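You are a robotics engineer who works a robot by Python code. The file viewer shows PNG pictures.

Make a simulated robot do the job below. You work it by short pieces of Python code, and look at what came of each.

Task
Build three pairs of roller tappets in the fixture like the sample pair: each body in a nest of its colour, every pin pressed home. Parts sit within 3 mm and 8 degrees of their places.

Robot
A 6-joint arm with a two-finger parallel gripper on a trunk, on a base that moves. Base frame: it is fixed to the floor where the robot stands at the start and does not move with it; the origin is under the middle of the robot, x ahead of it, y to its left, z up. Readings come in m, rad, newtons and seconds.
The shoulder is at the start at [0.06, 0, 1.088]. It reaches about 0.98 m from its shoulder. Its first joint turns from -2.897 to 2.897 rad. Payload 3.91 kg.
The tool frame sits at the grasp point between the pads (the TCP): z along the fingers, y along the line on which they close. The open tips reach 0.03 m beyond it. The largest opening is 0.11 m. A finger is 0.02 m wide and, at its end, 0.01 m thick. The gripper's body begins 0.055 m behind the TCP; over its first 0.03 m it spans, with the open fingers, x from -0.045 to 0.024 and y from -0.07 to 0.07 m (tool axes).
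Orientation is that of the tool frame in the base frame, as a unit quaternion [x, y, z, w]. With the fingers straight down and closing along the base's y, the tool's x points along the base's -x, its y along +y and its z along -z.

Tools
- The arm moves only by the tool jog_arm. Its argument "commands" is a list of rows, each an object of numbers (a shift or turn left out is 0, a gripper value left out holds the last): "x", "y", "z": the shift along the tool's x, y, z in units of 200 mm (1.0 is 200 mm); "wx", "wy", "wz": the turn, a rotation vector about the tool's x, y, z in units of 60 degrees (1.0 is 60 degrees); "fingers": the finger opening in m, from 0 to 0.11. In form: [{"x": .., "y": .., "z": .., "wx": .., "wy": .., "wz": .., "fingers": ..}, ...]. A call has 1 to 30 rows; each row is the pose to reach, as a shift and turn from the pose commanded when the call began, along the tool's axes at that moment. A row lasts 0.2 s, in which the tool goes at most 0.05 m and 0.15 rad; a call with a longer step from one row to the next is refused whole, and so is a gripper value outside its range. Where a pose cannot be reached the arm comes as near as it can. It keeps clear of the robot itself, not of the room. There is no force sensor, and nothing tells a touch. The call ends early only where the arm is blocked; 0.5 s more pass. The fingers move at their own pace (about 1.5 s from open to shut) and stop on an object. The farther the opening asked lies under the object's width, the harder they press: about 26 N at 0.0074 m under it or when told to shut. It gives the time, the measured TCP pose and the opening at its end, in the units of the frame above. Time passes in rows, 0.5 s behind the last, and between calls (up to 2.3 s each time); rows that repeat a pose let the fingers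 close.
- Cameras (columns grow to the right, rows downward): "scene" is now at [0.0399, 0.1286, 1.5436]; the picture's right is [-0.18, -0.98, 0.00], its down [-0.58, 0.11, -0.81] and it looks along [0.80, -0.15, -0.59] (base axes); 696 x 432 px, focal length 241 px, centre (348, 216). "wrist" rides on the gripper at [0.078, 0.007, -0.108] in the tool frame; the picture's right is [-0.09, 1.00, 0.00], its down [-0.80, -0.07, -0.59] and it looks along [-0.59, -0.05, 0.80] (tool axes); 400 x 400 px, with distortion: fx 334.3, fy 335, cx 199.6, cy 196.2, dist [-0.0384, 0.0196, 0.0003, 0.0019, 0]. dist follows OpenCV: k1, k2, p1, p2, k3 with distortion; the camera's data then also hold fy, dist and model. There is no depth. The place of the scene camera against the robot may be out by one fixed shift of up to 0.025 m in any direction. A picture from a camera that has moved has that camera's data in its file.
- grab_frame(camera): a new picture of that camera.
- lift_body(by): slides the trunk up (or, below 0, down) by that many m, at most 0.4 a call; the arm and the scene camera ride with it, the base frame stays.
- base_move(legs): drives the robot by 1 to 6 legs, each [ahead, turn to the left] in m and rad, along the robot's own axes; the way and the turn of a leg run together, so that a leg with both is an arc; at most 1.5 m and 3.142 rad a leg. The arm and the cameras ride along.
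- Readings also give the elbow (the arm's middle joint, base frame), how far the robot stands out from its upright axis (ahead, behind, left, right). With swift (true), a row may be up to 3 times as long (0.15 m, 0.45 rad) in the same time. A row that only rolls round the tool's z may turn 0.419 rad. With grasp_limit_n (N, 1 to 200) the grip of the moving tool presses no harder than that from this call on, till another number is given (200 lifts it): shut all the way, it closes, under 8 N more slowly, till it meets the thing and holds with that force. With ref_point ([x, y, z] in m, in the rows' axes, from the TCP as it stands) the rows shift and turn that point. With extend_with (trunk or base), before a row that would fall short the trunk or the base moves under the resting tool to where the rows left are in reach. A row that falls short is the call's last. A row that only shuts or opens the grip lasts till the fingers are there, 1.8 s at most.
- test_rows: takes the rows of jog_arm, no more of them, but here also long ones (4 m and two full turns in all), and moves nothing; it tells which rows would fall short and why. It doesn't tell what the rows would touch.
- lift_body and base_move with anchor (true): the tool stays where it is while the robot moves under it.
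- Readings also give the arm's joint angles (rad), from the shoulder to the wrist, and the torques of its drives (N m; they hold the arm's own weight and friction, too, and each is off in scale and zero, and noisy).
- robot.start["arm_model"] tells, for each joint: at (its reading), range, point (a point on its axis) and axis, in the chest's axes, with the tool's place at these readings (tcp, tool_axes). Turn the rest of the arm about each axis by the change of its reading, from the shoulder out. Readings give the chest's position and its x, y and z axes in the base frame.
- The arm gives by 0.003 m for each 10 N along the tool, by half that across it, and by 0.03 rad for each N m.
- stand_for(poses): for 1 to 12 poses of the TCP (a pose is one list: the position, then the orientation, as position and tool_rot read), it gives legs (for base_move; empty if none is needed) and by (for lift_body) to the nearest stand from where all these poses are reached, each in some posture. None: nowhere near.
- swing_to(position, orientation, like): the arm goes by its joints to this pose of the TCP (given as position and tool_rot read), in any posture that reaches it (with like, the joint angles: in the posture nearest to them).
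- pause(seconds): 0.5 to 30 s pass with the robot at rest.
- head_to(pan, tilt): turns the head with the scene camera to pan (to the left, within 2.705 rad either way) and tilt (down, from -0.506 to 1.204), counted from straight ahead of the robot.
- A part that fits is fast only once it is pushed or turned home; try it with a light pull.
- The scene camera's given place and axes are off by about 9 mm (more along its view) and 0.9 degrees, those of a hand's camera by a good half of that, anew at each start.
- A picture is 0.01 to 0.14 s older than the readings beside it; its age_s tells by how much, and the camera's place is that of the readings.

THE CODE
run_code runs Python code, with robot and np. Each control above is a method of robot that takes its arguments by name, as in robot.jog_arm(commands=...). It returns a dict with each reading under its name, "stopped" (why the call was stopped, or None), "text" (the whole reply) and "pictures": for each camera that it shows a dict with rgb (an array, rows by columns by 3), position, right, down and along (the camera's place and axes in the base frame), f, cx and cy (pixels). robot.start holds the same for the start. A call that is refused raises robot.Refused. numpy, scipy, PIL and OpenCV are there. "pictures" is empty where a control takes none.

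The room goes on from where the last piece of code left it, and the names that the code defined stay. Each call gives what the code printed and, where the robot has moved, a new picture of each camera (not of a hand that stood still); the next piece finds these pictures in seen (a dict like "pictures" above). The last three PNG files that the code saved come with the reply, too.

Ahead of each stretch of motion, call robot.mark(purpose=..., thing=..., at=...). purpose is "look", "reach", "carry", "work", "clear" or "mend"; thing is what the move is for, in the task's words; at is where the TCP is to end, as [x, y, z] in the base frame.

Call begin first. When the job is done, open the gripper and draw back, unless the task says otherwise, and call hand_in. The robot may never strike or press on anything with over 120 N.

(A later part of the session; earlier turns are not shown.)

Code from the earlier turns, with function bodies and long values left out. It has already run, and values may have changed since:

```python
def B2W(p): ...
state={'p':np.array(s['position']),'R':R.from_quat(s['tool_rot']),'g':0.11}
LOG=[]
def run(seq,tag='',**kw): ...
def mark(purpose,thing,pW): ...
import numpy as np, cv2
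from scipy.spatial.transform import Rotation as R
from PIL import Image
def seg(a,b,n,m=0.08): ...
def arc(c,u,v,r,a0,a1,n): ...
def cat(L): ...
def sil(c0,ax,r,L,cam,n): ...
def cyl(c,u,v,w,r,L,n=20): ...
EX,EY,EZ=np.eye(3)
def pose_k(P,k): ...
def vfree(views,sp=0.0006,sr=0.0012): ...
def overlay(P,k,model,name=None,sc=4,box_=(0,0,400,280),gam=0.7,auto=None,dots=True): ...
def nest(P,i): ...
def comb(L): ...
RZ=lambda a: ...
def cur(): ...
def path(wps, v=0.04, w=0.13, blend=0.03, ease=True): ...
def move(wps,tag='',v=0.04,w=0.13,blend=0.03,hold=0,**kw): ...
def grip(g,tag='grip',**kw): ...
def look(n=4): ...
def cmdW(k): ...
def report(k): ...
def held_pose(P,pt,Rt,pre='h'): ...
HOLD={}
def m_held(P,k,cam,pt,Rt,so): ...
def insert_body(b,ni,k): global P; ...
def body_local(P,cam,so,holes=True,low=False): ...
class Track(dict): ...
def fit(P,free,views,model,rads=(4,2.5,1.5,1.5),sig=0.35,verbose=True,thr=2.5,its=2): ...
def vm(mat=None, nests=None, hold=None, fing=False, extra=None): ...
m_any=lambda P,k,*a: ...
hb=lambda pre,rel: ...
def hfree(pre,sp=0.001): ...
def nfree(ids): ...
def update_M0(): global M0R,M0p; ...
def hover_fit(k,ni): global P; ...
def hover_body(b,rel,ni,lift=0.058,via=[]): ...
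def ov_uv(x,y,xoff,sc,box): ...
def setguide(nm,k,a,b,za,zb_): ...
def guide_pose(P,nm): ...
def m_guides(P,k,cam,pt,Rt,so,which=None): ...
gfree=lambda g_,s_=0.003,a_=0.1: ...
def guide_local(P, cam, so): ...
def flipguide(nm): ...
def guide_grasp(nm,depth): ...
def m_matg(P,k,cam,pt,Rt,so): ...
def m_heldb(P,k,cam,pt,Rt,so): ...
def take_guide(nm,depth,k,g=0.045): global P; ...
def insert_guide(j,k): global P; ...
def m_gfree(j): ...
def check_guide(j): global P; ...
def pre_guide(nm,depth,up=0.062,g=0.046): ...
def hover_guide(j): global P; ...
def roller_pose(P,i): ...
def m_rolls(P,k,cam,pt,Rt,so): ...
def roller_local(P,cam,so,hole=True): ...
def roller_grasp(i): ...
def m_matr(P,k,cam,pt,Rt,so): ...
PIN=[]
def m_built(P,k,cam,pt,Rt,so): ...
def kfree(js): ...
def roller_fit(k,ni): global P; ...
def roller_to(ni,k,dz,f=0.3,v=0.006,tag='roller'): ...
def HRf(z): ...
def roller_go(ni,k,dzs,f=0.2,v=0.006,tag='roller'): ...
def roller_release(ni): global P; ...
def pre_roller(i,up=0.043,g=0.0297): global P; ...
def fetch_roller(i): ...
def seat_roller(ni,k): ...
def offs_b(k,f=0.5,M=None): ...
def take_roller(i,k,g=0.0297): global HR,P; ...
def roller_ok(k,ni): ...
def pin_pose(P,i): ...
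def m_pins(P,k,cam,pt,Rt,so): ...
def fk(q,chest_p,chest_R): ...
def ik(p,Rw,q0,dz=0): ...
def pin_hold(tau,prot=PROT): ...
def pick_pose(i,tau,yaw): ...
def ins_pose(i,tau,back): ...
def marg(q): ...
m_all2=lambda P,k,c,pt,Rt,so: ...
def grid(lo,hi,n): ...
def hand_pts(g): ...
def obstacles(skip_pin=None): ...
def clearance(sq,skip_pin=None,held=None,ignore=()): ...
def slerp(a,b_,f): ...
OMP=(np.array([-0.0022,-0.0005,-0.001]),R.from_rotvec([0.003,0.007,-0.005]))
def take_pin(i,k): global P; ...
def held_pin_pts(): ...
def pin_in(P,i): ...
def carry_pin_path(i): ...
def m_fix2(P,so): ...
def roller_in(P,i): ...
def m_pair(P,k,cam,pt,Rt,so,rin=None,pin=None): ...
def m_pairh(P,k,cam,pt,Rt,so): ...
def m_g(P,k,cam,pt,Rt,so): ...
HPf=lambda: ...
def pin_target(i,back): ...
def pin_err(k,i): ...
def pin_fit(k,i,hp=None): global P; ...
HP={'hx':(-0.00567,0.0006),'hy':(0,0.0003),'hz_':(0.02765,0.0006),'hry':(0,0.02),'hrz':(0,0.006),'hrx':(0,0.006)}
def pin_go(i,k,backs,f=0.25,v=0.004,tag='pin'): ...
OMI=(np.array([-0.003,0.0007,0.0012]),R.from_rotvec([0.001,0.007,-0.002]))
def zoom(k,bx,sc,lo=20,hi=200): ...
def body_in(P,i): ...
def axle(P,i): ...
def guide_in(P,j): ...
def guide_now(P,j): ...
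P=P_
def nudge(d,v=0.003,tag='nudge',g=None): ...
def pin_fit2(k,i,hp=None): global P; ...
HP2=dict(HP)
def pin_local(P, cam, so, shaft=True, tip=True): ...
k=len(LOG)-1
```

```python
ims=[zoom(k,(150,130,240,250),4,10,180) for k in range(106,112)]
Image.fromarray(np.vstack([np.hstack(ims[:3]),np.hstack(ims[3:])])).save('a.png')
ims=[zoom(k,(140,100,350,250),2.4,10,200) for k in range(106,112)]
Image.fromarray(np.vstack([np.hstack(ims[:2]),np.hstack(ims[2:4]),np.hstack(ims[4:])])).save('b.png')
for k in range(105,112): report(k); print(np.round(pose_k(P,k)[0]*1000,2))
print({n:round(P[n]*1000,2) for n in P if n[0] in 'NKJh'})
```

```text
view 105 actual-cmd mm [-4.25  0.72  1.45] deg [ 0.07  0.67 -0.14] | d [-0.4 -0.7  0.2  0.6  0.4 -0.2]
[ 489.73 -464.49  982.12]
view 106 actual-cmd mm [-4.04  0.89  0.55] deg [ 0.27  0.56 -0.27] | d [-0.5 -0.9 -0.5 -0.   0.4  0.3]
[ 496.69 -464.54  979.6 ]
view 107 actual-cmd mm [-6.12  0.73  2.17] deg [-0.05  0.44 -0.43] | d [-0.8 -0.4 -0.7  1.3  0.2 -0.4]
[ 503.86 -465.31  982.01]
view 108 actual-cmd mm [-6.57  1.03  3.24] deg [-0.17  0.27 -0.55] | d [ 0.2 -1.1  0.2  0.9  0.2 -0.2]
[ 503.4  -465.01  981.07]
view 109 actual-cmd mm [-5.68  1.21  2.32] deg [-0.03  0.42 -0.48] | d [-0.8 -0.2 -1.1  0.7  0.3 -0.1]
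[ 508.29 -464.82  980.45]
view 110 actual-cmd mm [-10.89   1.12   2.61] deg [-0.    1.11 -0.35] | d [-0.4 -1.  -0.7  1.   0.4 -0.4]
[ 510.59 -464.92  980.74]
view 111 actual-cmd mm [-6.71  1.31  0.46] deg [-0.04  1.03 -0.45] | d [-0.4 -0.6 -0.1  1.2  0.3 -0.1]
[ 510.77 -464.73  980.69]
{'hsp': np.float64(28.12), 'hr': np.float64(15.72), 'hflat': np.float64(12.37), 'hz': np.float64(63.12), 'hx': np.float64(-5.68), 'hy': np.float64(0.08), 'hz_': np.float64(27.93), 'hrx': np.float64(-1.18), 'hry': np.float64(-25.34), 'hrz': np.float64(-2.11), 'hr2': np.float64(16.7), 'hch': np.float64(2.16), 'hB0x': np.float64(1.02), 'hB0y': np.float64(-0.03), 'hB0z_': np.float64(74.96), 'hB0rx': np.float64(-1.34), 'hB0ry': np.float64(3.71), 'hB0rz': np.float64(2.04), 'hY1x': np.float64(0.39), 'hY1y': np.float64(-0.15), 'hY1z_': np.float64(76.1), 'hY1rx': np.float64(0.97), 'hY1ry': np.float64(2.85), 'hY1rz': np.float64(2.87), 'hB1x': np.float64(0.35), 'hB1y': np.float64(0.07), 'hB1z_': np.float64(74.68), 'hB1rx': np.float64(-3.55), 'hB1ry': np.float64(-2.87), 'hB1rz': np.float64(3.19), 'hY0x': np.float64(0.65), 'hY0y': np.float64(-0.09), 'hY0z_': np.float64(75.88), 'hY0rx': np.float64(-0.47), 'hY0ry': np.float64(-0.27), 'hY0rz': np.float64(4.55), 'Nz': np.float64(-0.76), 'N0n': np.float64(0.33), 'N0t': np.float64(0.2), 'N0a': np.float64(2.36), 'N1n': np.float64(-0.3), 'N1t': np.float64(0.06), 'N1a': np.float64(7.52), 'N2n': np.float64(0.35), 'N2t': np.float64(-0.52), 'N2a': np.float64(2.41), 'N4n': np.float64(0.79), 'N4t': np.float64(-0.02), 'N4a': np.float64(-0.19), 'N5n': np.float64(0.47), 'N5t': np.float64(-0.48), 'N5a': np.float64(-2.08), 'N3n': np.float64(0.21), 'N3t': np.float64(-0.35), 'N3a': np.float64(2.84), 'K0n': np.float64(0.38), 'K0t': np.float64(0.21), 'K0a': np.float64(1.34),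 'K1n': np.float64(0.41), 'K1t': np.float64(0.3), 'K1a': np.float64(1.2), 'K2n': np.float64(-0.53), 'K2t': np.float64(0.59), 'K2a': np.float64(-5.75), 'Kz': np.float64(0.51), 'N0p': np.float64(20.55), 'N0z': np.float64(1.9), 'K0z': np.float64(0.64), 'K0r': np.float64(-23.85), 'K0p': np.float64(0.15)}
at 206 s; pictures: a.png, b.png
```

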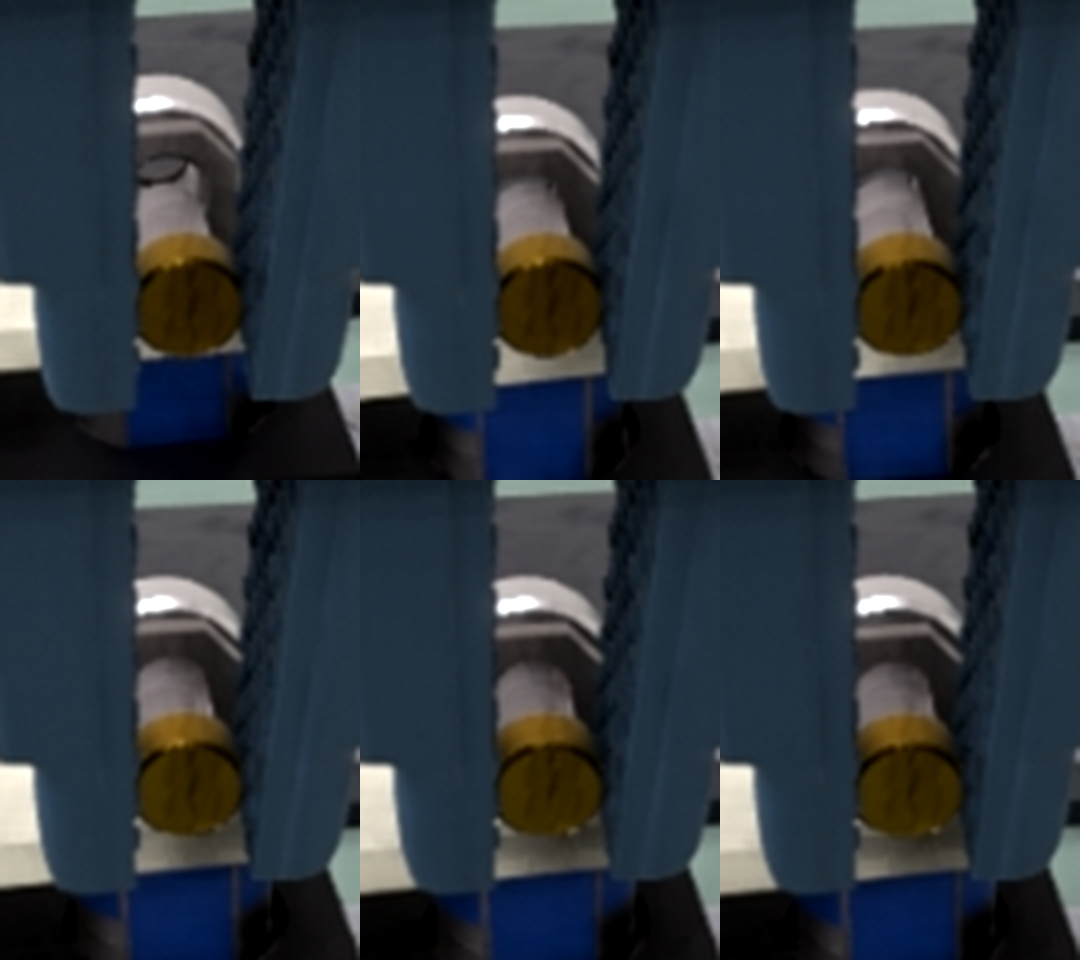

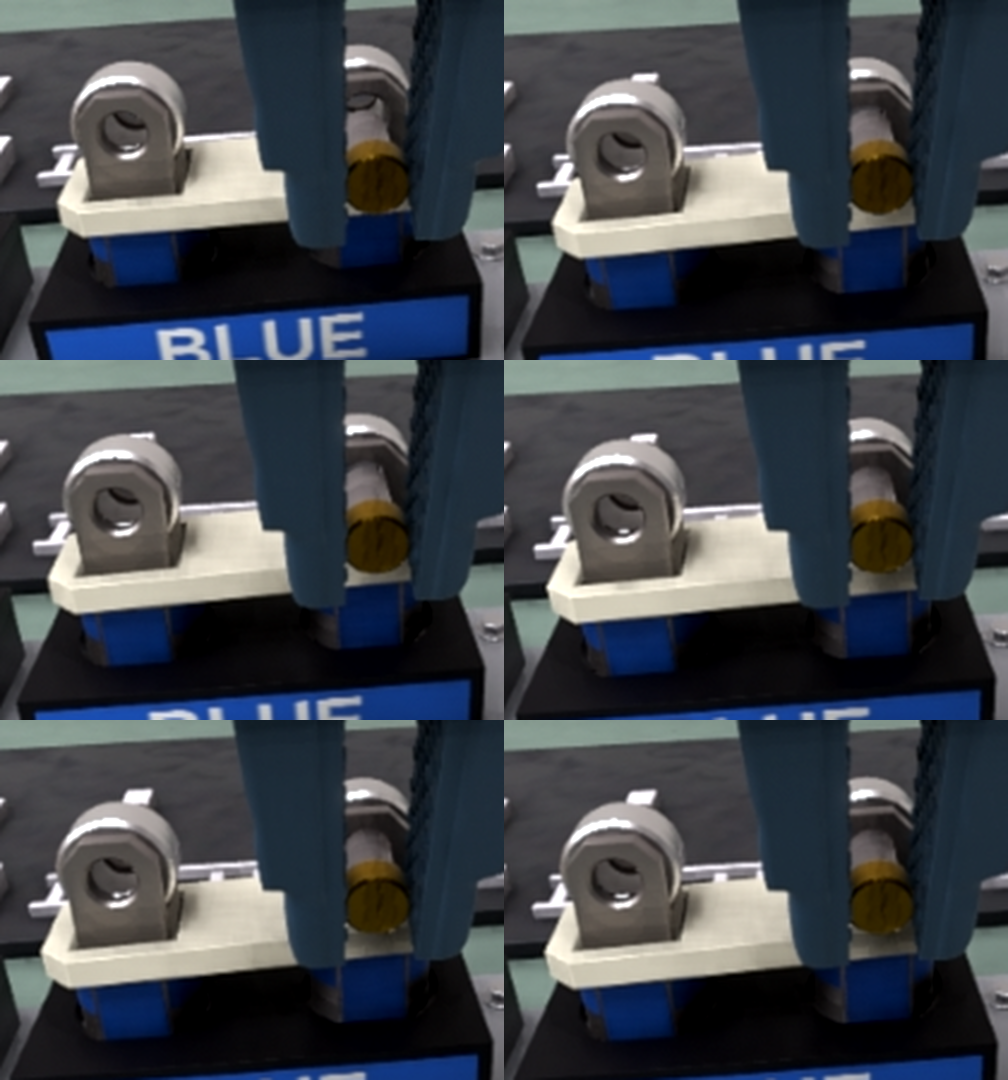

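```python
def body_in(P,i):
    c=nest(P,i);Rm=RZ(P['fyaw']+P.get('N%da'%i,0));th=P.get('N%dp'%i,0);tl=R.from_rotvec([0,th,0])
    piv=np.array([0,0,0.012]);return np.array([c[0]+P.get('N%dn'%i,0),c[1]+P.get('N%dt'%i,0),P['plz']+P.get('Nz',0)+P.get('N%dz'%i,0)+0.0145*np.sqrt(th*th+1e-6)-1.45e-5])+piv-tl.apply(piv),tl*Rm
def lean_fit(P,k,i,th0=0.05,verbose=True):
    j=i//2;o=i^1;Q=dict(P);Q['N%dp'%i]=th0;Q['N%dz'%i]=0;Q['N%dz'%o]=0;Q['N%dp'%o]=th0/3
    fr={**vfree([k],0.0008),**HP,'hry':(0,0.08),**nfree([i,o]),'K%dn'%j:(0.001,0.002),'K%dt'%j:(0,0.0005),'K%da'%j:(0,0.04),'N%dp'%i:(0.04,0.06),'N%dp'%o:(0.02,0.06),'K%dz'%j:(0.0005,0.001),'K%dr'%j:(0,0.03),'K%dp'%j:(0,0.05)}
    Q=fit(Q,fr,[k],m_pairh,rads=(3,2,1.5,1.2),verbose=verbose);return Q
for k in (107,109,111):
    Q=lean_fit(P,k,0,0.06)
    pt,Rt,_,_=pose_k(Q,k);hp,hR=held_pose(Q,pt,Rt);a,Ra=axle(Q,0);m=a+Ra.apply([-Q['kx'],0,0])
    print(k,'head rel. mouth in body axes',np.round(Ra.inv().apply(hp-m)*1000,1),'tip',np.round(Ra.inv().apply(hp+hR.apply([Q['pl'],0,0])-m)*1000,1),'lean deg',np.degrees(Q['N0p']),np.degrees(Q['N1p']))
overlay(Q,111,m_pairh,'a.png',sc=4.5,box_=(130,90,360,280))
```

```text
edges,med px {107: (359, 0.28)}
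hx=-5.72(0.31)  hy=-0.23(0.08)  hz_=27.75(0.46)  hry=26.52(21.14)  hrz=0.80(5.07)  hrx=0.47(5.69)  N0n=0.26(0.45)  N0t=-0.16(0.15)  N0a=-5.08(13.12)  N1n=-0.54(0.41)  N1t=0.20(0.11)  N1a=6.30(8.79)  K0n=0.75(0.87)  K0t=0.27(0.27)  K0a=8.89(20.15)  N0p=53.14(5.52)  N1p=26.52(4.78)  K0z=1.03(0.50)  K0r=-17.61(11.21)  K0p=-42.99(10.03)
107 head rel. mouth in body axes [-20.1  -0.3  -0.8] tip [ 2.2 -0.4 -0.5] lean deg 3.0446601709092636 1.519289031975243
edges,med px {109: (349, 0.31)}
hx=-5.91(0.31)  hy=-0.29(0.09)  hz_=27.49(0.47)  hry=-57.62(21.05)  hrz=1.25(5.24)  hrx=0.68(5.79)  N0n=0.24(0.42)  N0t=0.22(0.14)  N0a=-4.35(13.85)  N1n=-0.54(0.40)  N1t=0.13(0.11)  N1a=-1.60(8.54)  K0n=0.44(0.80)  K0t=0.10(0.24)  K0a=12.95(17.80)  N0p=52.13(5.16)  N1p=28.00(4.72)  K0z=1.31(0.46)  K0r=-13.47(9.83)  K0p=-46.68(9.27)
109 head rel. mouth in body axes [-15.3  -0.2  -1.9] tip [ 6.9 -0.3  0.2] lean deg 2.9868685211781414 1.604245538613746
edges,med px {111: (337, 0.29)}
hx=-5.66(0.33)  hy=0.01(0.09)  hz_=27.97(0.48)  hry=-19.09(21.31)  hrz=-1.79(5.40)  hrx=-0.99(5.82)  N0n=0.11(0.41)  N0t=-0.08(0.15)  N0a=7.54(14.82)  N1n=-0.56(0.39)  N1t=0.21(0.11)  N1a=12.39(8.37)  K0n=0.51(0.82)  K0t=0.35(0.25)  K0a=2.79(16.56)  N0p=59.16(5.09)  N1p=23.82(4.78)  K0z=0.83(0.50)  K0r=-23.69(9.00)  K0p=-13.88(9.20)
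111 head rel. mouth in body axes [-13.3   0.8  -2.4] tip [ 8.9  0.6 -1.3] lean deg 3.389445829621539 1.3647427634168812
at 206 s; pictures: a.png
```

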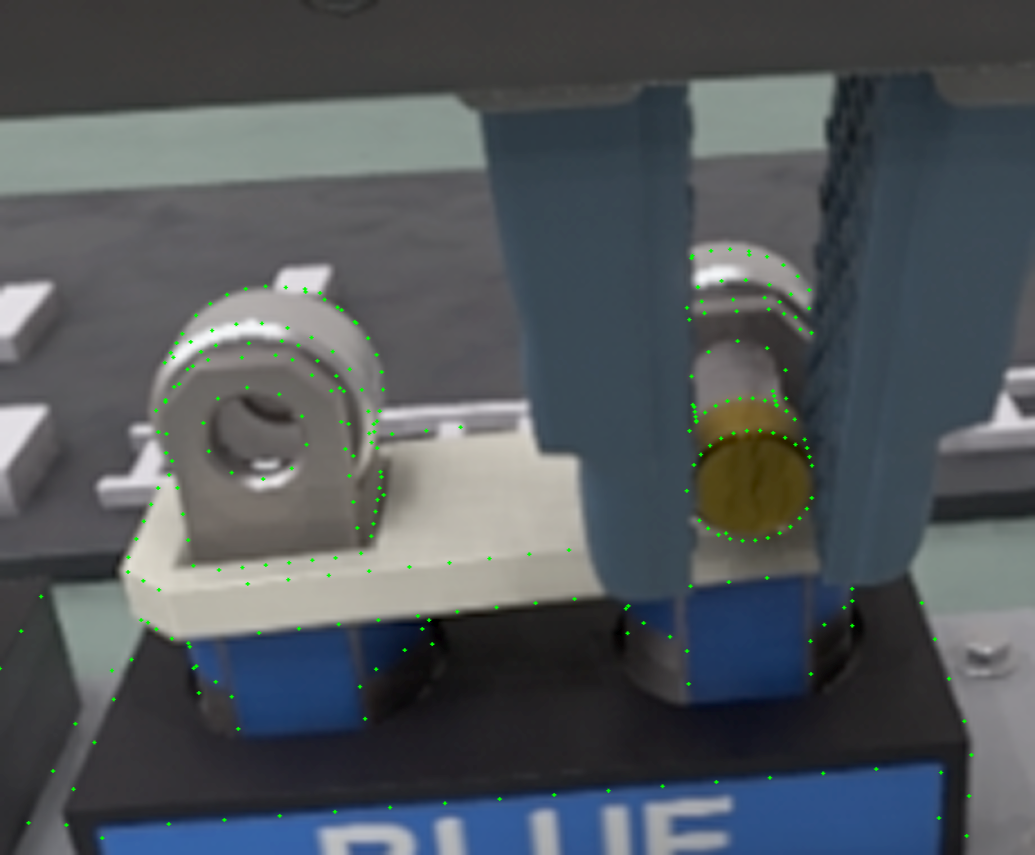

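```python
P=Q
def lean_rep(k,i,th0=0.05,name='a.png',verbose=False):
    global P
    Q=fit(P,vfree([k],0.0012,0.002),[k],lambda P,k,c,pt,Rt,so:comb([m_fix2(P,so),(seg((0,0,0),(0,0,1),1),m_held(P,k,c,pt,Rt,so)[1])]),rads=(4,2.5),verbose=False)
    Q=lean_fit(Q,k,i,th0,verbose);P=Q;report(k)
    pt,Rt,_,_=pose_k(Q,k);hp,hR=held_pose(Q,pt,Rt);a,Ra=axle(Q,i);m=a+Ra.apply([-Q['kx'],0,0])
    print(k,'tcp',np.round(pt*1000,1),'head rel. mouth in body axes',np.round(Ra.inv().apply(hp-m)*1000,1),'tip',np.round(Ra.inv().apply(hp+hR.apply([Q['pl'],0,0])-m)*1000,1),'lean deg',np.round(np.degrees([Q['N%dp'%i],Q['N%dp'%(i^1)]]),1),'torques',LOG[k]['joint torques'])
    if name:
        Image.fromarray(np.hstack([zoom(k,(130,100,300,280),3.6,10,190),overlay(Q,k,m_pairh,None,sc=3.6,box_=(130,100,300,280))])).save(name)
p0,_=cur();mark('work','pin into the fork of the right blue body',p0+[0.005,0,0.003])
k,r=nudge([0.0005,0,0.0033]);lean_rep(k,0)
```

```text
# 112 t 206.9 W [ 0.515  -0.4647  0.9833] err mm [-3.   1.4 -0.2] rot err deg [-0.11  1.   -0.48] grip 0.0127 q [0.431, -0.119, 0.0, 2.089, 0.293, 0.73, -0.602] chest z 0.8699 stopped None
view 112 actual-cmd mm [-4.97  1.53 -0.17] deg [-0.04  0.95 -0.48] | d [-0.9 -0.7  0.1  0.7 -0.2  0.1]
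112 tcp [ 513.  -464.5  983.4] head rel. mouth in body axes [-11.5   0.7  -0. ] tip [10.8  0.3 -0.8] lean deg [3.5 1.4] torques [-0.28, -8.26, -0.42, -11.62, 0.75, -1.17, 0.06]
at 207 s; pictures: scene, wrist, a.png
```

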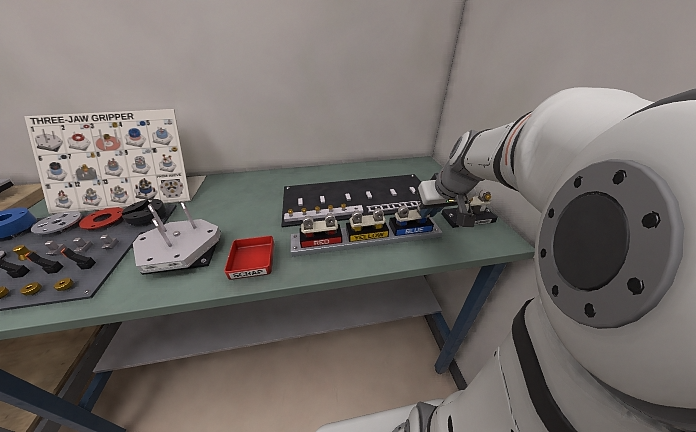

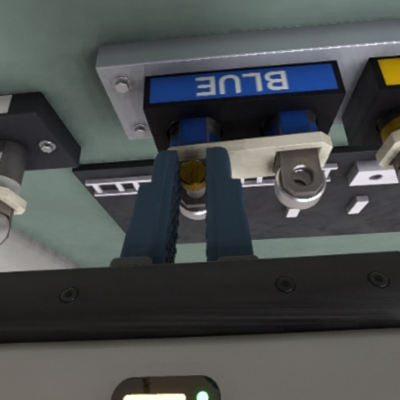

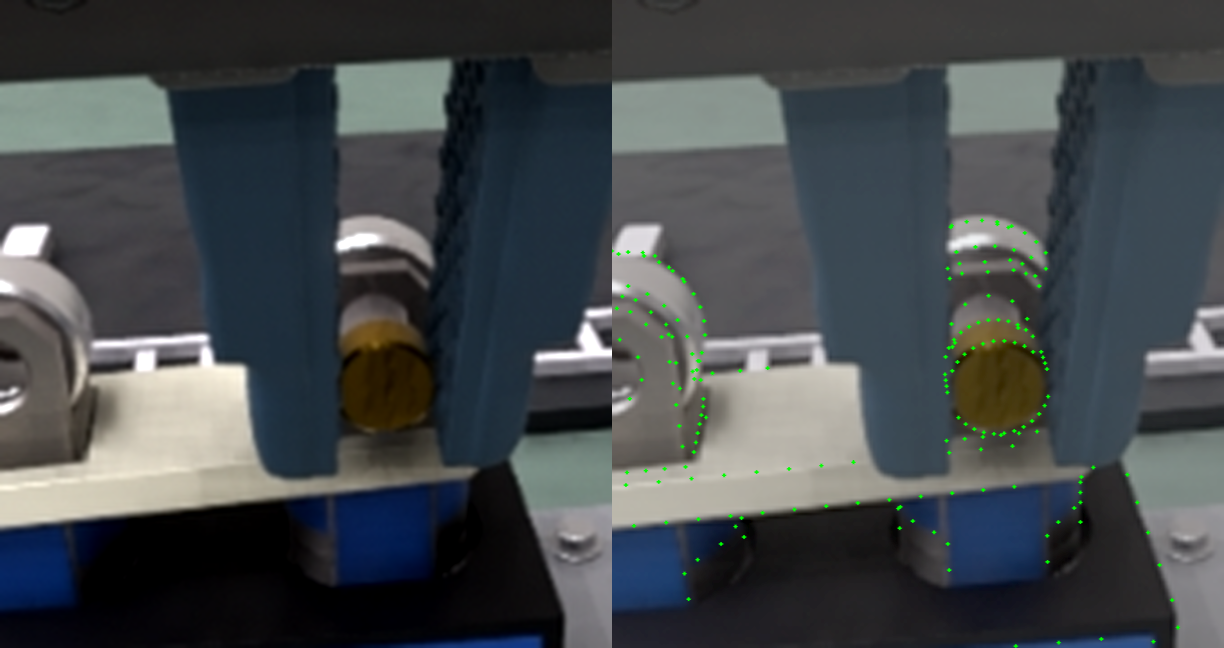

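```python
k,r=nudge([0.0042,-0.0005,-0.0009]);lean_rep(k,0)
```

```text
# 113 t 207.6 W [ 0.5171 -0.4645  0.9832] err mm [-5.1  2.   0.6] rot err deg [-0.04  0.76 -0.46] grip 0.0127 q [0.428, -0.108, 0.0, 2.082, 0.298, 0.726, -0.606] chest z 0.87 stopped None
view 113 actual-cmd mm [-5.38  1.9   0.42] deg [-0.04  0.75 -0.39] | d [-0.5 -0.2  0.2  0.4 -0.   0.5]
113 tcp [ 516.8 -464.6  983.1] head rel. mouth in body axes [-7.6  0.6  0. ] tip [14.7  0.3 -0.9] lean deg [ 3.3 -0.1] torques [-0.6, -8.21, -0.5, -11.51, 0.61, -1.5, 0.06]
at 208 s; pictures: scene, wrist, a.png
```

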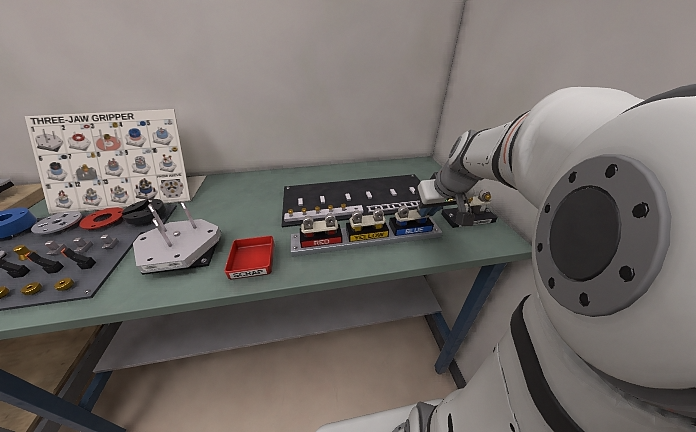

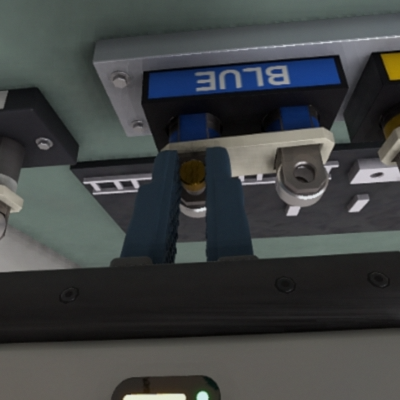

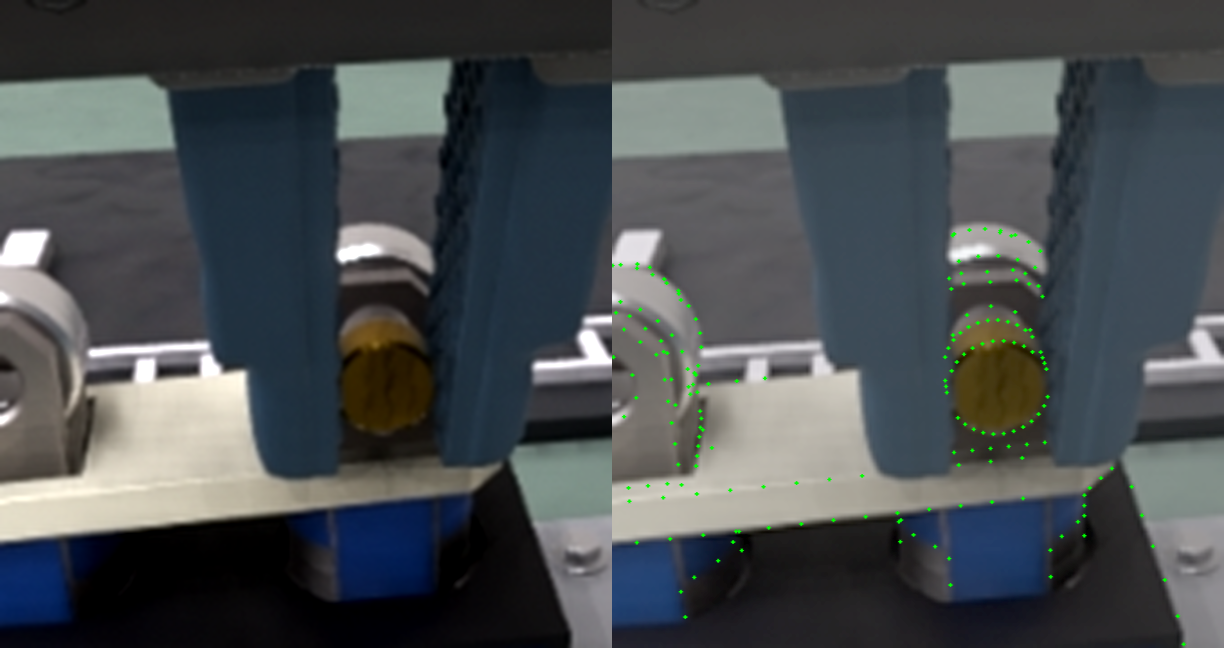

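```python
def behind(i,dn=0.0245,dz=-0.0005,dt=0.0):
    p0,R0_=cur();pe=p0+[-dn,dt,dz];mark('reach','pin head, to press it home',pe)
    sq=[(state['p'],state['R'],0.020)]+path([(pe,R0_,0.020)],v=0.012,blend=0)
    sq=[(a,b,0.020) for a,b,c in sq];sq.append((sq[-1][0],sq[-1][1],0.0))
    r=run(sq,'behind pin');return look(8)
k=behind(0,dt=0.0)
PIN.append(0)
Image.fromarray(zoom(k,(110,70,350,280),4,10,190)).save('a.png');print(LOG[k]['joint torques'])
```

```text
# 114 t 209.9 W [ 0.4948 -0.4652  0.9831] err mm [-2.9  1.3  1. ] rot err deg [-0.02  0.39 -0.32] grip 0.0002 q [0.463, -0.164, 0.0, 2.135, 0.321, 0.733, -0.651] chest z 0.8699 stopped None
[-0.16, -6.62, -0.12, -8.94, 0.22, -0.52, 0.15]
at 210 s; pictures: scene, wrist, a.png
```

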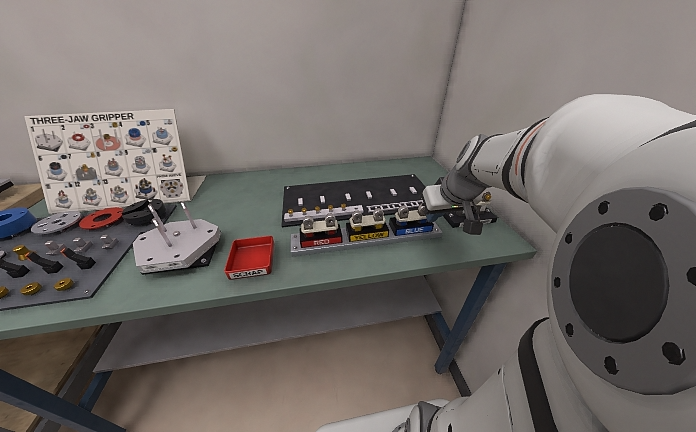

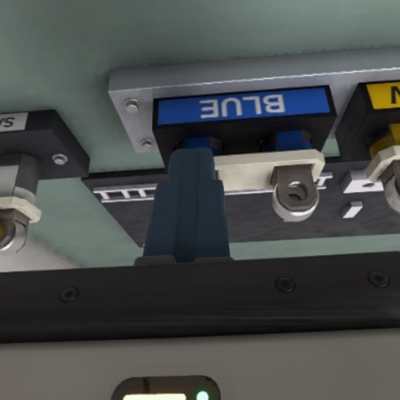

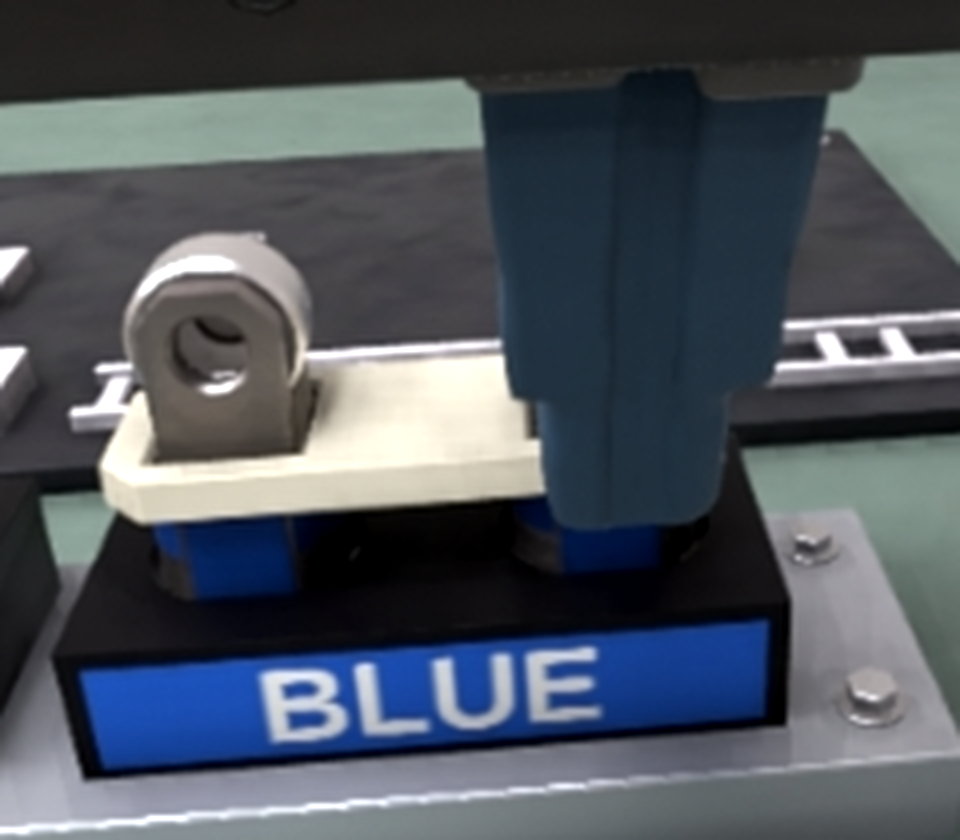

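```python
def fix_fit(k):
    global P
    P=fit(P,vfree([k],0.0012,0.002),[k],lambda P,k,c,pt,Rt,so:m_fix2(P,so),rads=(4,2.5,1.5),verbose=False);report(k)
def corner_rep(k,i):
    pt,Rt,_,_=pose_k(P,k);c=pt+Rt.apply([P['fxo']-0.01,0,0.03]);n_=nest(P,i)
    a=np.array([n_[0]-P['kx'],n_[1],P['plz']+P['Nz']+P['hz']])
    print('corner rel. upright mouth',np.round((c-a)*1000,1),'torques',LOG[k]['joint torques']);return c-a
fix_fit(k);corner_rep(k,0)
p0,_=cur();mark('work','press the pin of the right blue body home',p0+[0.025,0,0])
k,r=nudge([0.0195,0,-0.0007],v=0.005);fix_fit(k);corner_rep(k,0)
Image.fromarray(zoom(k,(110,70,350,280),4,10,190)).save('a.png')
```

```text
view 114 actual-cmd mm [-4.44  0.95  0.98] deg [ 0.01  0.34 -0.34] | d [-1.4 -0.6 -0.   0.8 -0.4  0.6]
corner rel. upright mouth [-23.3  -0.2   2.2] torques [-0.16, -6.62, -0.12, -8.94, 0.22, -0.52, 0.15]
# 115 t 211.3 W [ 0.5114 -0.4651  0.9825] err mm [-5.8  1.4  1.1] rot err deg [ 0.04  0.72 -0.31] grip 0.0002 q [0.438, -0.12, 0.0, 2.096, 0.302, 0.728, -0.616] chest z 0.87 stopped None
view 115 actual-cmd mm [-6.85  0.94  0.72] deg [ 0.06  0.76 -0.3 ] | d [-0.6 -0.7 -0.5  0.4  0.2  0.7]
corner rel. upright mouth [-6.4 -0.2  1.1] torques [-1.74, -6.32, -0.25, -11.42, 0.82, -1.76, 0.11]
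at 211 s; pictures: scene, wrist, a.png
```

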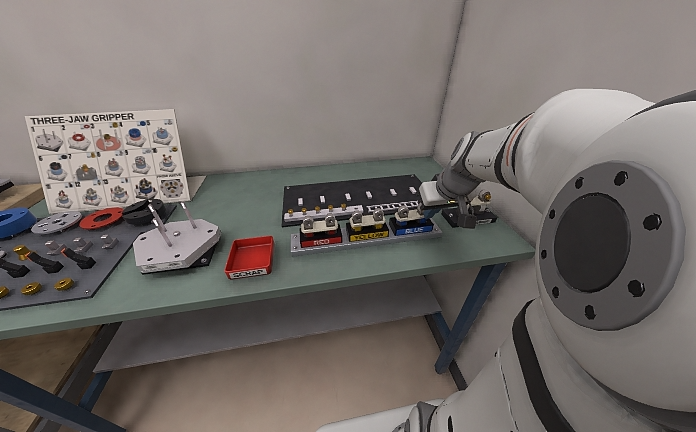

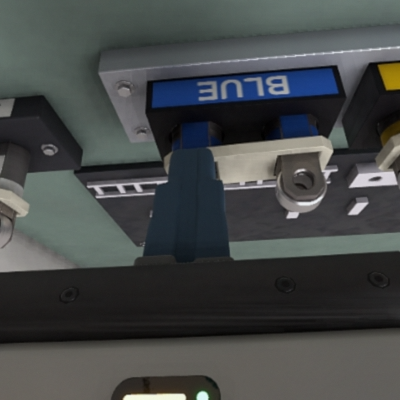

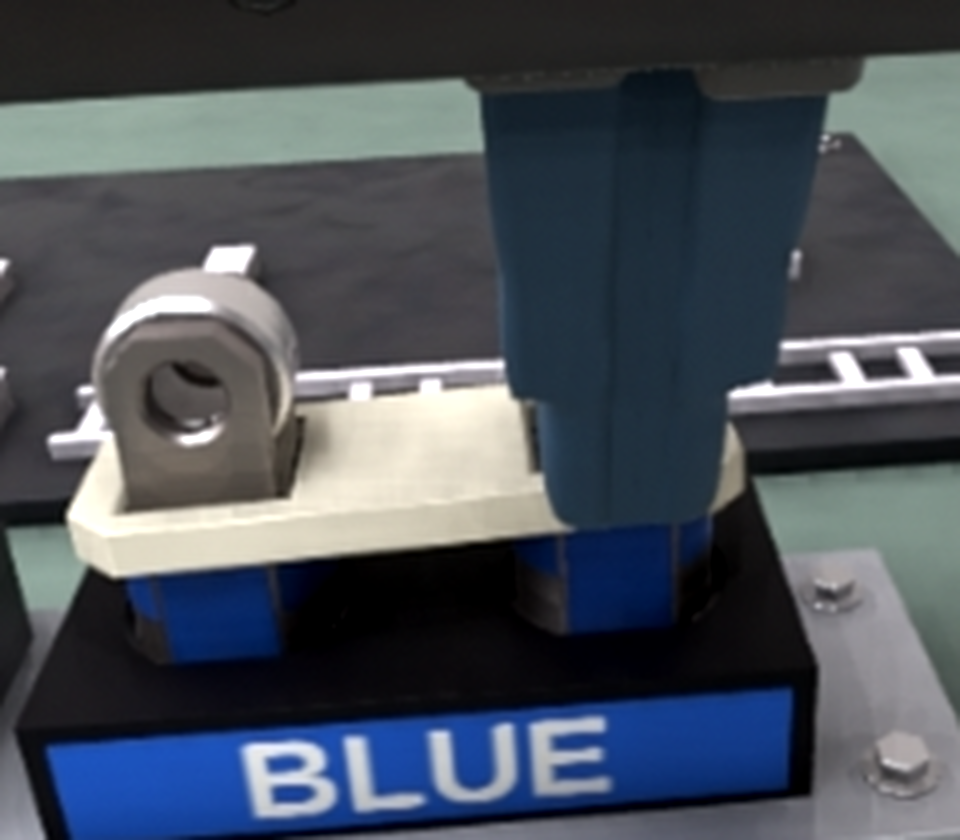

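```python
k,r=nudge([0.009,0,0],v=0.004);fix_fit(k);corner_rep(k,0)
Image.fromarray(zoom(k,(110,70,350,280),4,10,190)).save('a.png')
```

```text
# 116 t 212.2 W [ 0.5128 -0.4663  0.9842] err mm [-13.4   0.2   2.8] rot err deg [ 0.05  1.57 -0.23] grip 0.0002 q [0.433, -0.108, 0.0, 2.077, 0.284, 0.745, -0.599] chest z 0.8705 stopped None
view 116 actual-cmd mm [-14.71   0.36   2.7 ] deg [ 0.1   1.59 -0.2 ] | d [-1.  -0.8 -0.2  0.7 -0.4  0.6]
corner rel. upright mouth [-5.6 -0.7  2.7] torques [-4.93, -4.35, -0.6, -17.41, 2.57, -5.21, 0.12]
at 212 s; pictures: scene, wrist, a.png
```

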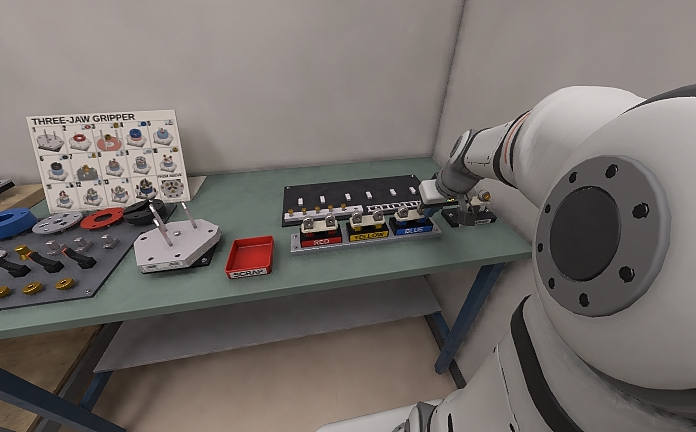

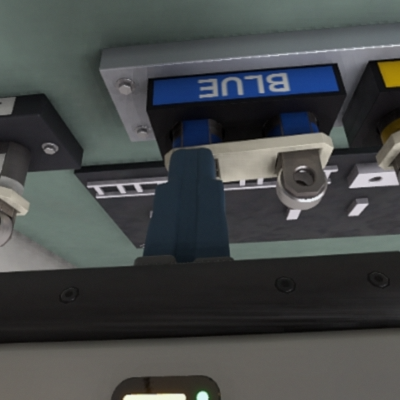

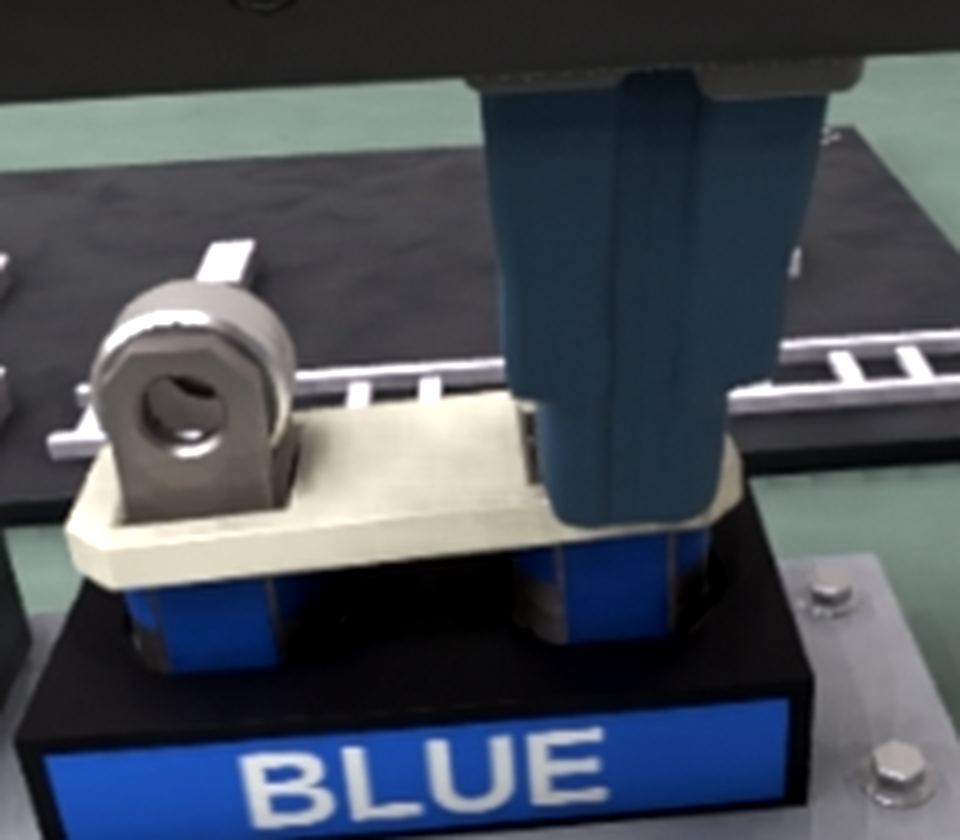

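```python
p0,R0_=cur();pe=p0+[-0.024,0,0.002];mark('clear','pin of the right blue body',pe)
move([(p0+[-0.017,0,0.0005],R0_,0.0,0.012),(pe,R0_,0.027,0.012)],'off pin',blend=0);k=look(8)
fix_fit(k);corner_rep(k,0)
for n_ in ('N0p','N1p','K0z','K0r','K0p','N0z','N1z'): P[n_]=0
P['J0g']=0.0005
P=fit(P,{**vfree([k],0.0008),**nfree([0,1]),**kfree([0]),'J0g':(0.0005,0.003),'J0t':(0,0.0003),'J0z':(0,0.0002)},[k],m_pair,rads=(3,2,1.5,1.2))
bx=(120,90,290,270)
Image.fromarray(np.hstack([zoom(k,bx,3.6,10,190),overlay(P,k,m_pair,None,sc=3.6,box_=bx)])).save('a.png')
```

```text
# 117 t 213.3 W [ 0.4988 -0.4658  0.9851] err mm [-3.4  0.8  1.7] rot err deg [ 0.3   0.31 -0.22] grip 0.0269 q [0.461, -0.155, 0.0, 2.124, 0.326, 0.737, -0.651] chest z 0.8717 stopped None
view 117 actual-cmd mm [-4.71  0.59  0.95] deg [ 0.36  0.39 -0.3 ] | d [-1.3 -0.5 -1.2  0.4  0.8  0.9]
corner rel. upright mouth [-19.1  -0.4   3.4] torques [0.72, -6.98, -0.05, -9.18, 0.31, -0.45, 0.07]
edges,med px {117: (411, 0.34)}
N0n=-0.34(0.22)  N0t=-0.16(0.11)  N0a=-5.46(8.62)  N1n=-0.65(0.20)  N1t=0.08(0.12)  N1a=18.83(10.54)  K0n=-0.25(0.17)  K0t=0.00(0.12)  K0a=9.84(5.62)  J0g=-0.37(0.49)  J0t=0.17(0.13)  J0z=0.12(0.19)
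at 214 s; pictures: scene, wrist, a.png
```

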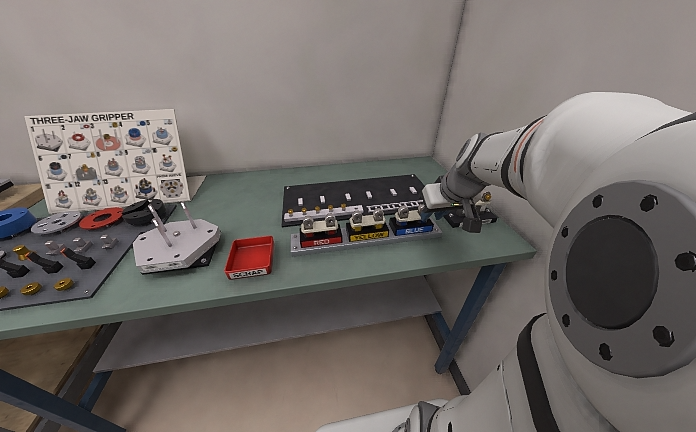

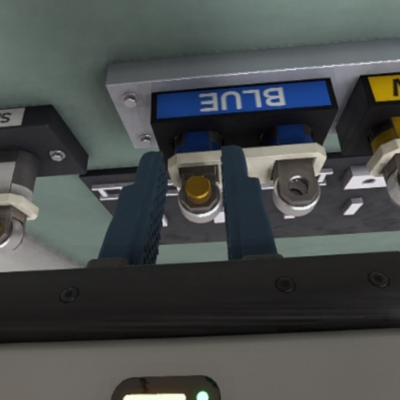

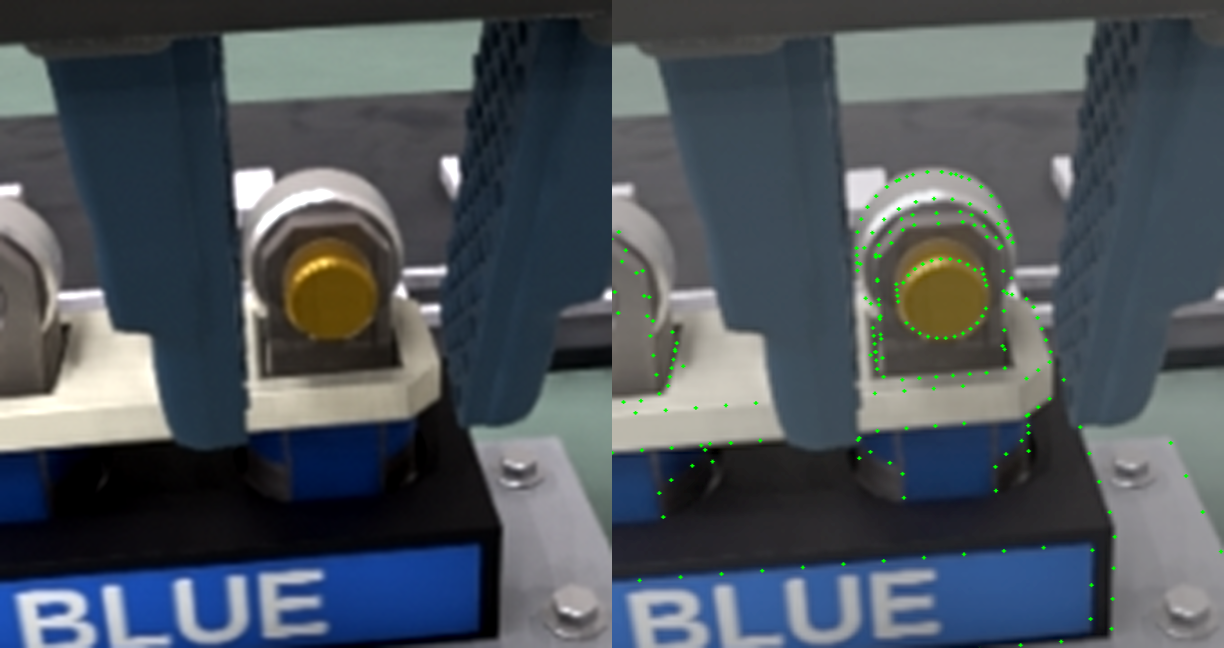

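```python
p0,R0_=cur();pe=p0+[0.0170,0.0002,-0.0041];mark('reach','pin head, to try it with a light pull',pe)
move([(p0+[0.008,0.0002,-0.0035],R0_,0.022,0.008),(pe,R0_,0.019,0.006)],'to head',blend=0)
r=grip(0.0,grasp_limit_n=3);k=look(8);fix_fit(k);corner_rep(k,0);k1=k
Image.fromarray(zoom(k,(110,70,350,280),4,10,190)).save('a.png')
```

```text
# 118 t 214.8 W [ 0.5156 -0.4653  0.9791] err mm [-3.6  1.  -0.2] rot err deg [ 0.22  0.46 -0.26] grip 0.0191 q [0.438, -0.113, 0.0, 2.094, 0.318, 0.717, -0.628] chest z 0.8717 stopped None
# 119 t 216.3 W [ 0.5155 -0.4648  0.979 ] err mm [-3.7  1.6 -0.3] rot err deg [ 0.22  0.46 -0.26] grip 0.0131 q [0.438, -0.113, 0.0, 2.096, 0.318, 0.716, -0.628] chest z 0.8717 stopped None
view 119 actual-cmd mm [-4.69  0.86  0.37] deg [ 0.23  0.42 -0.25] | d [-1.1 -1.1 -0.1  0.8 -0.2  0.5]
corner rel. upright mouth [-2.1 -0.  -1.2] torques [0.54, -7.47, -0.13, -9.58, 0.27, -0.54, -0.01]
at 216 s; pictures: scene, wrist, a.png
```

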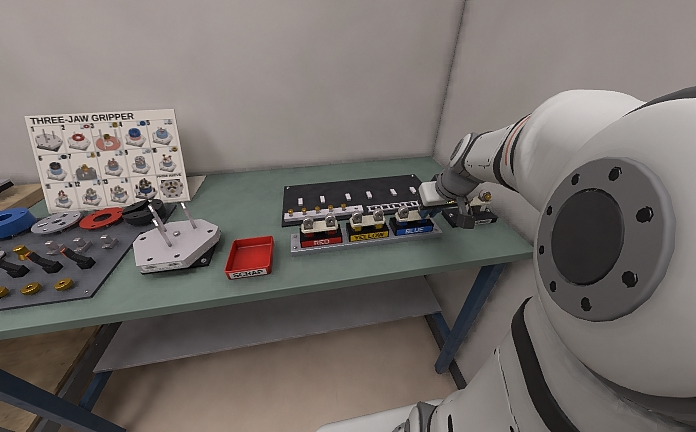

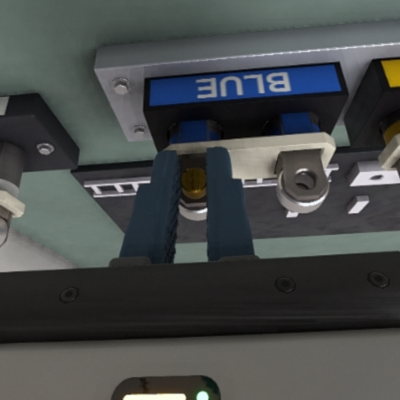

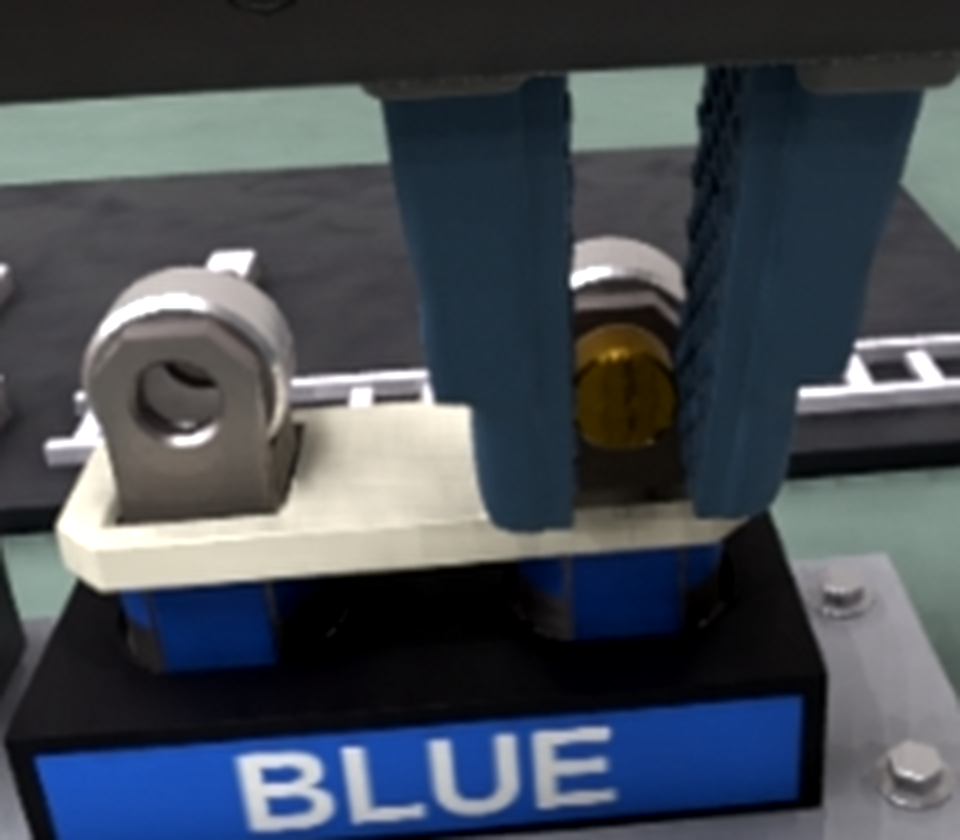

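```python
p0,R0_=cur();mark('work','try the pin with a light pull',p0+[-0.009,0,0])
k,r=nudge([-0.009,0,0],v=0.004);fix_fit(k);corner_rep(k,0)
bx=(140,100,260,260)
Image.fromarray(np.hstack([zoom(k1,bx,5,10,170),zoom(k,bx,5,10,170)])).save('a.png')
```

```text
# 120 t 217.6 W [ 0.5079 -0.4648  0.9801] err mm [-2.3  1.5  0.8] rot err deg [ 0.2   0.36 -0.26] grip 0.0133 q [0.447, -0.133, 0.0, 2.115, 0.325, 0.717, -0.642] chest z 0.8717 stopped None
view 120 actual-cmd mm [-3.6   0.93  0.36] deg [ 0.2   0.31 -0.3 ] | d [-0.6 -0.6 -0.7  0.7 -0.1  0.6]
corner rel. upright mouth [-10.    0.   -1.2] torques [0.65, -6.82, -0.15, -8.05, 0.09, -0.08, 0.04]
at 218 s; pictures: scene, wrist, a.png
```

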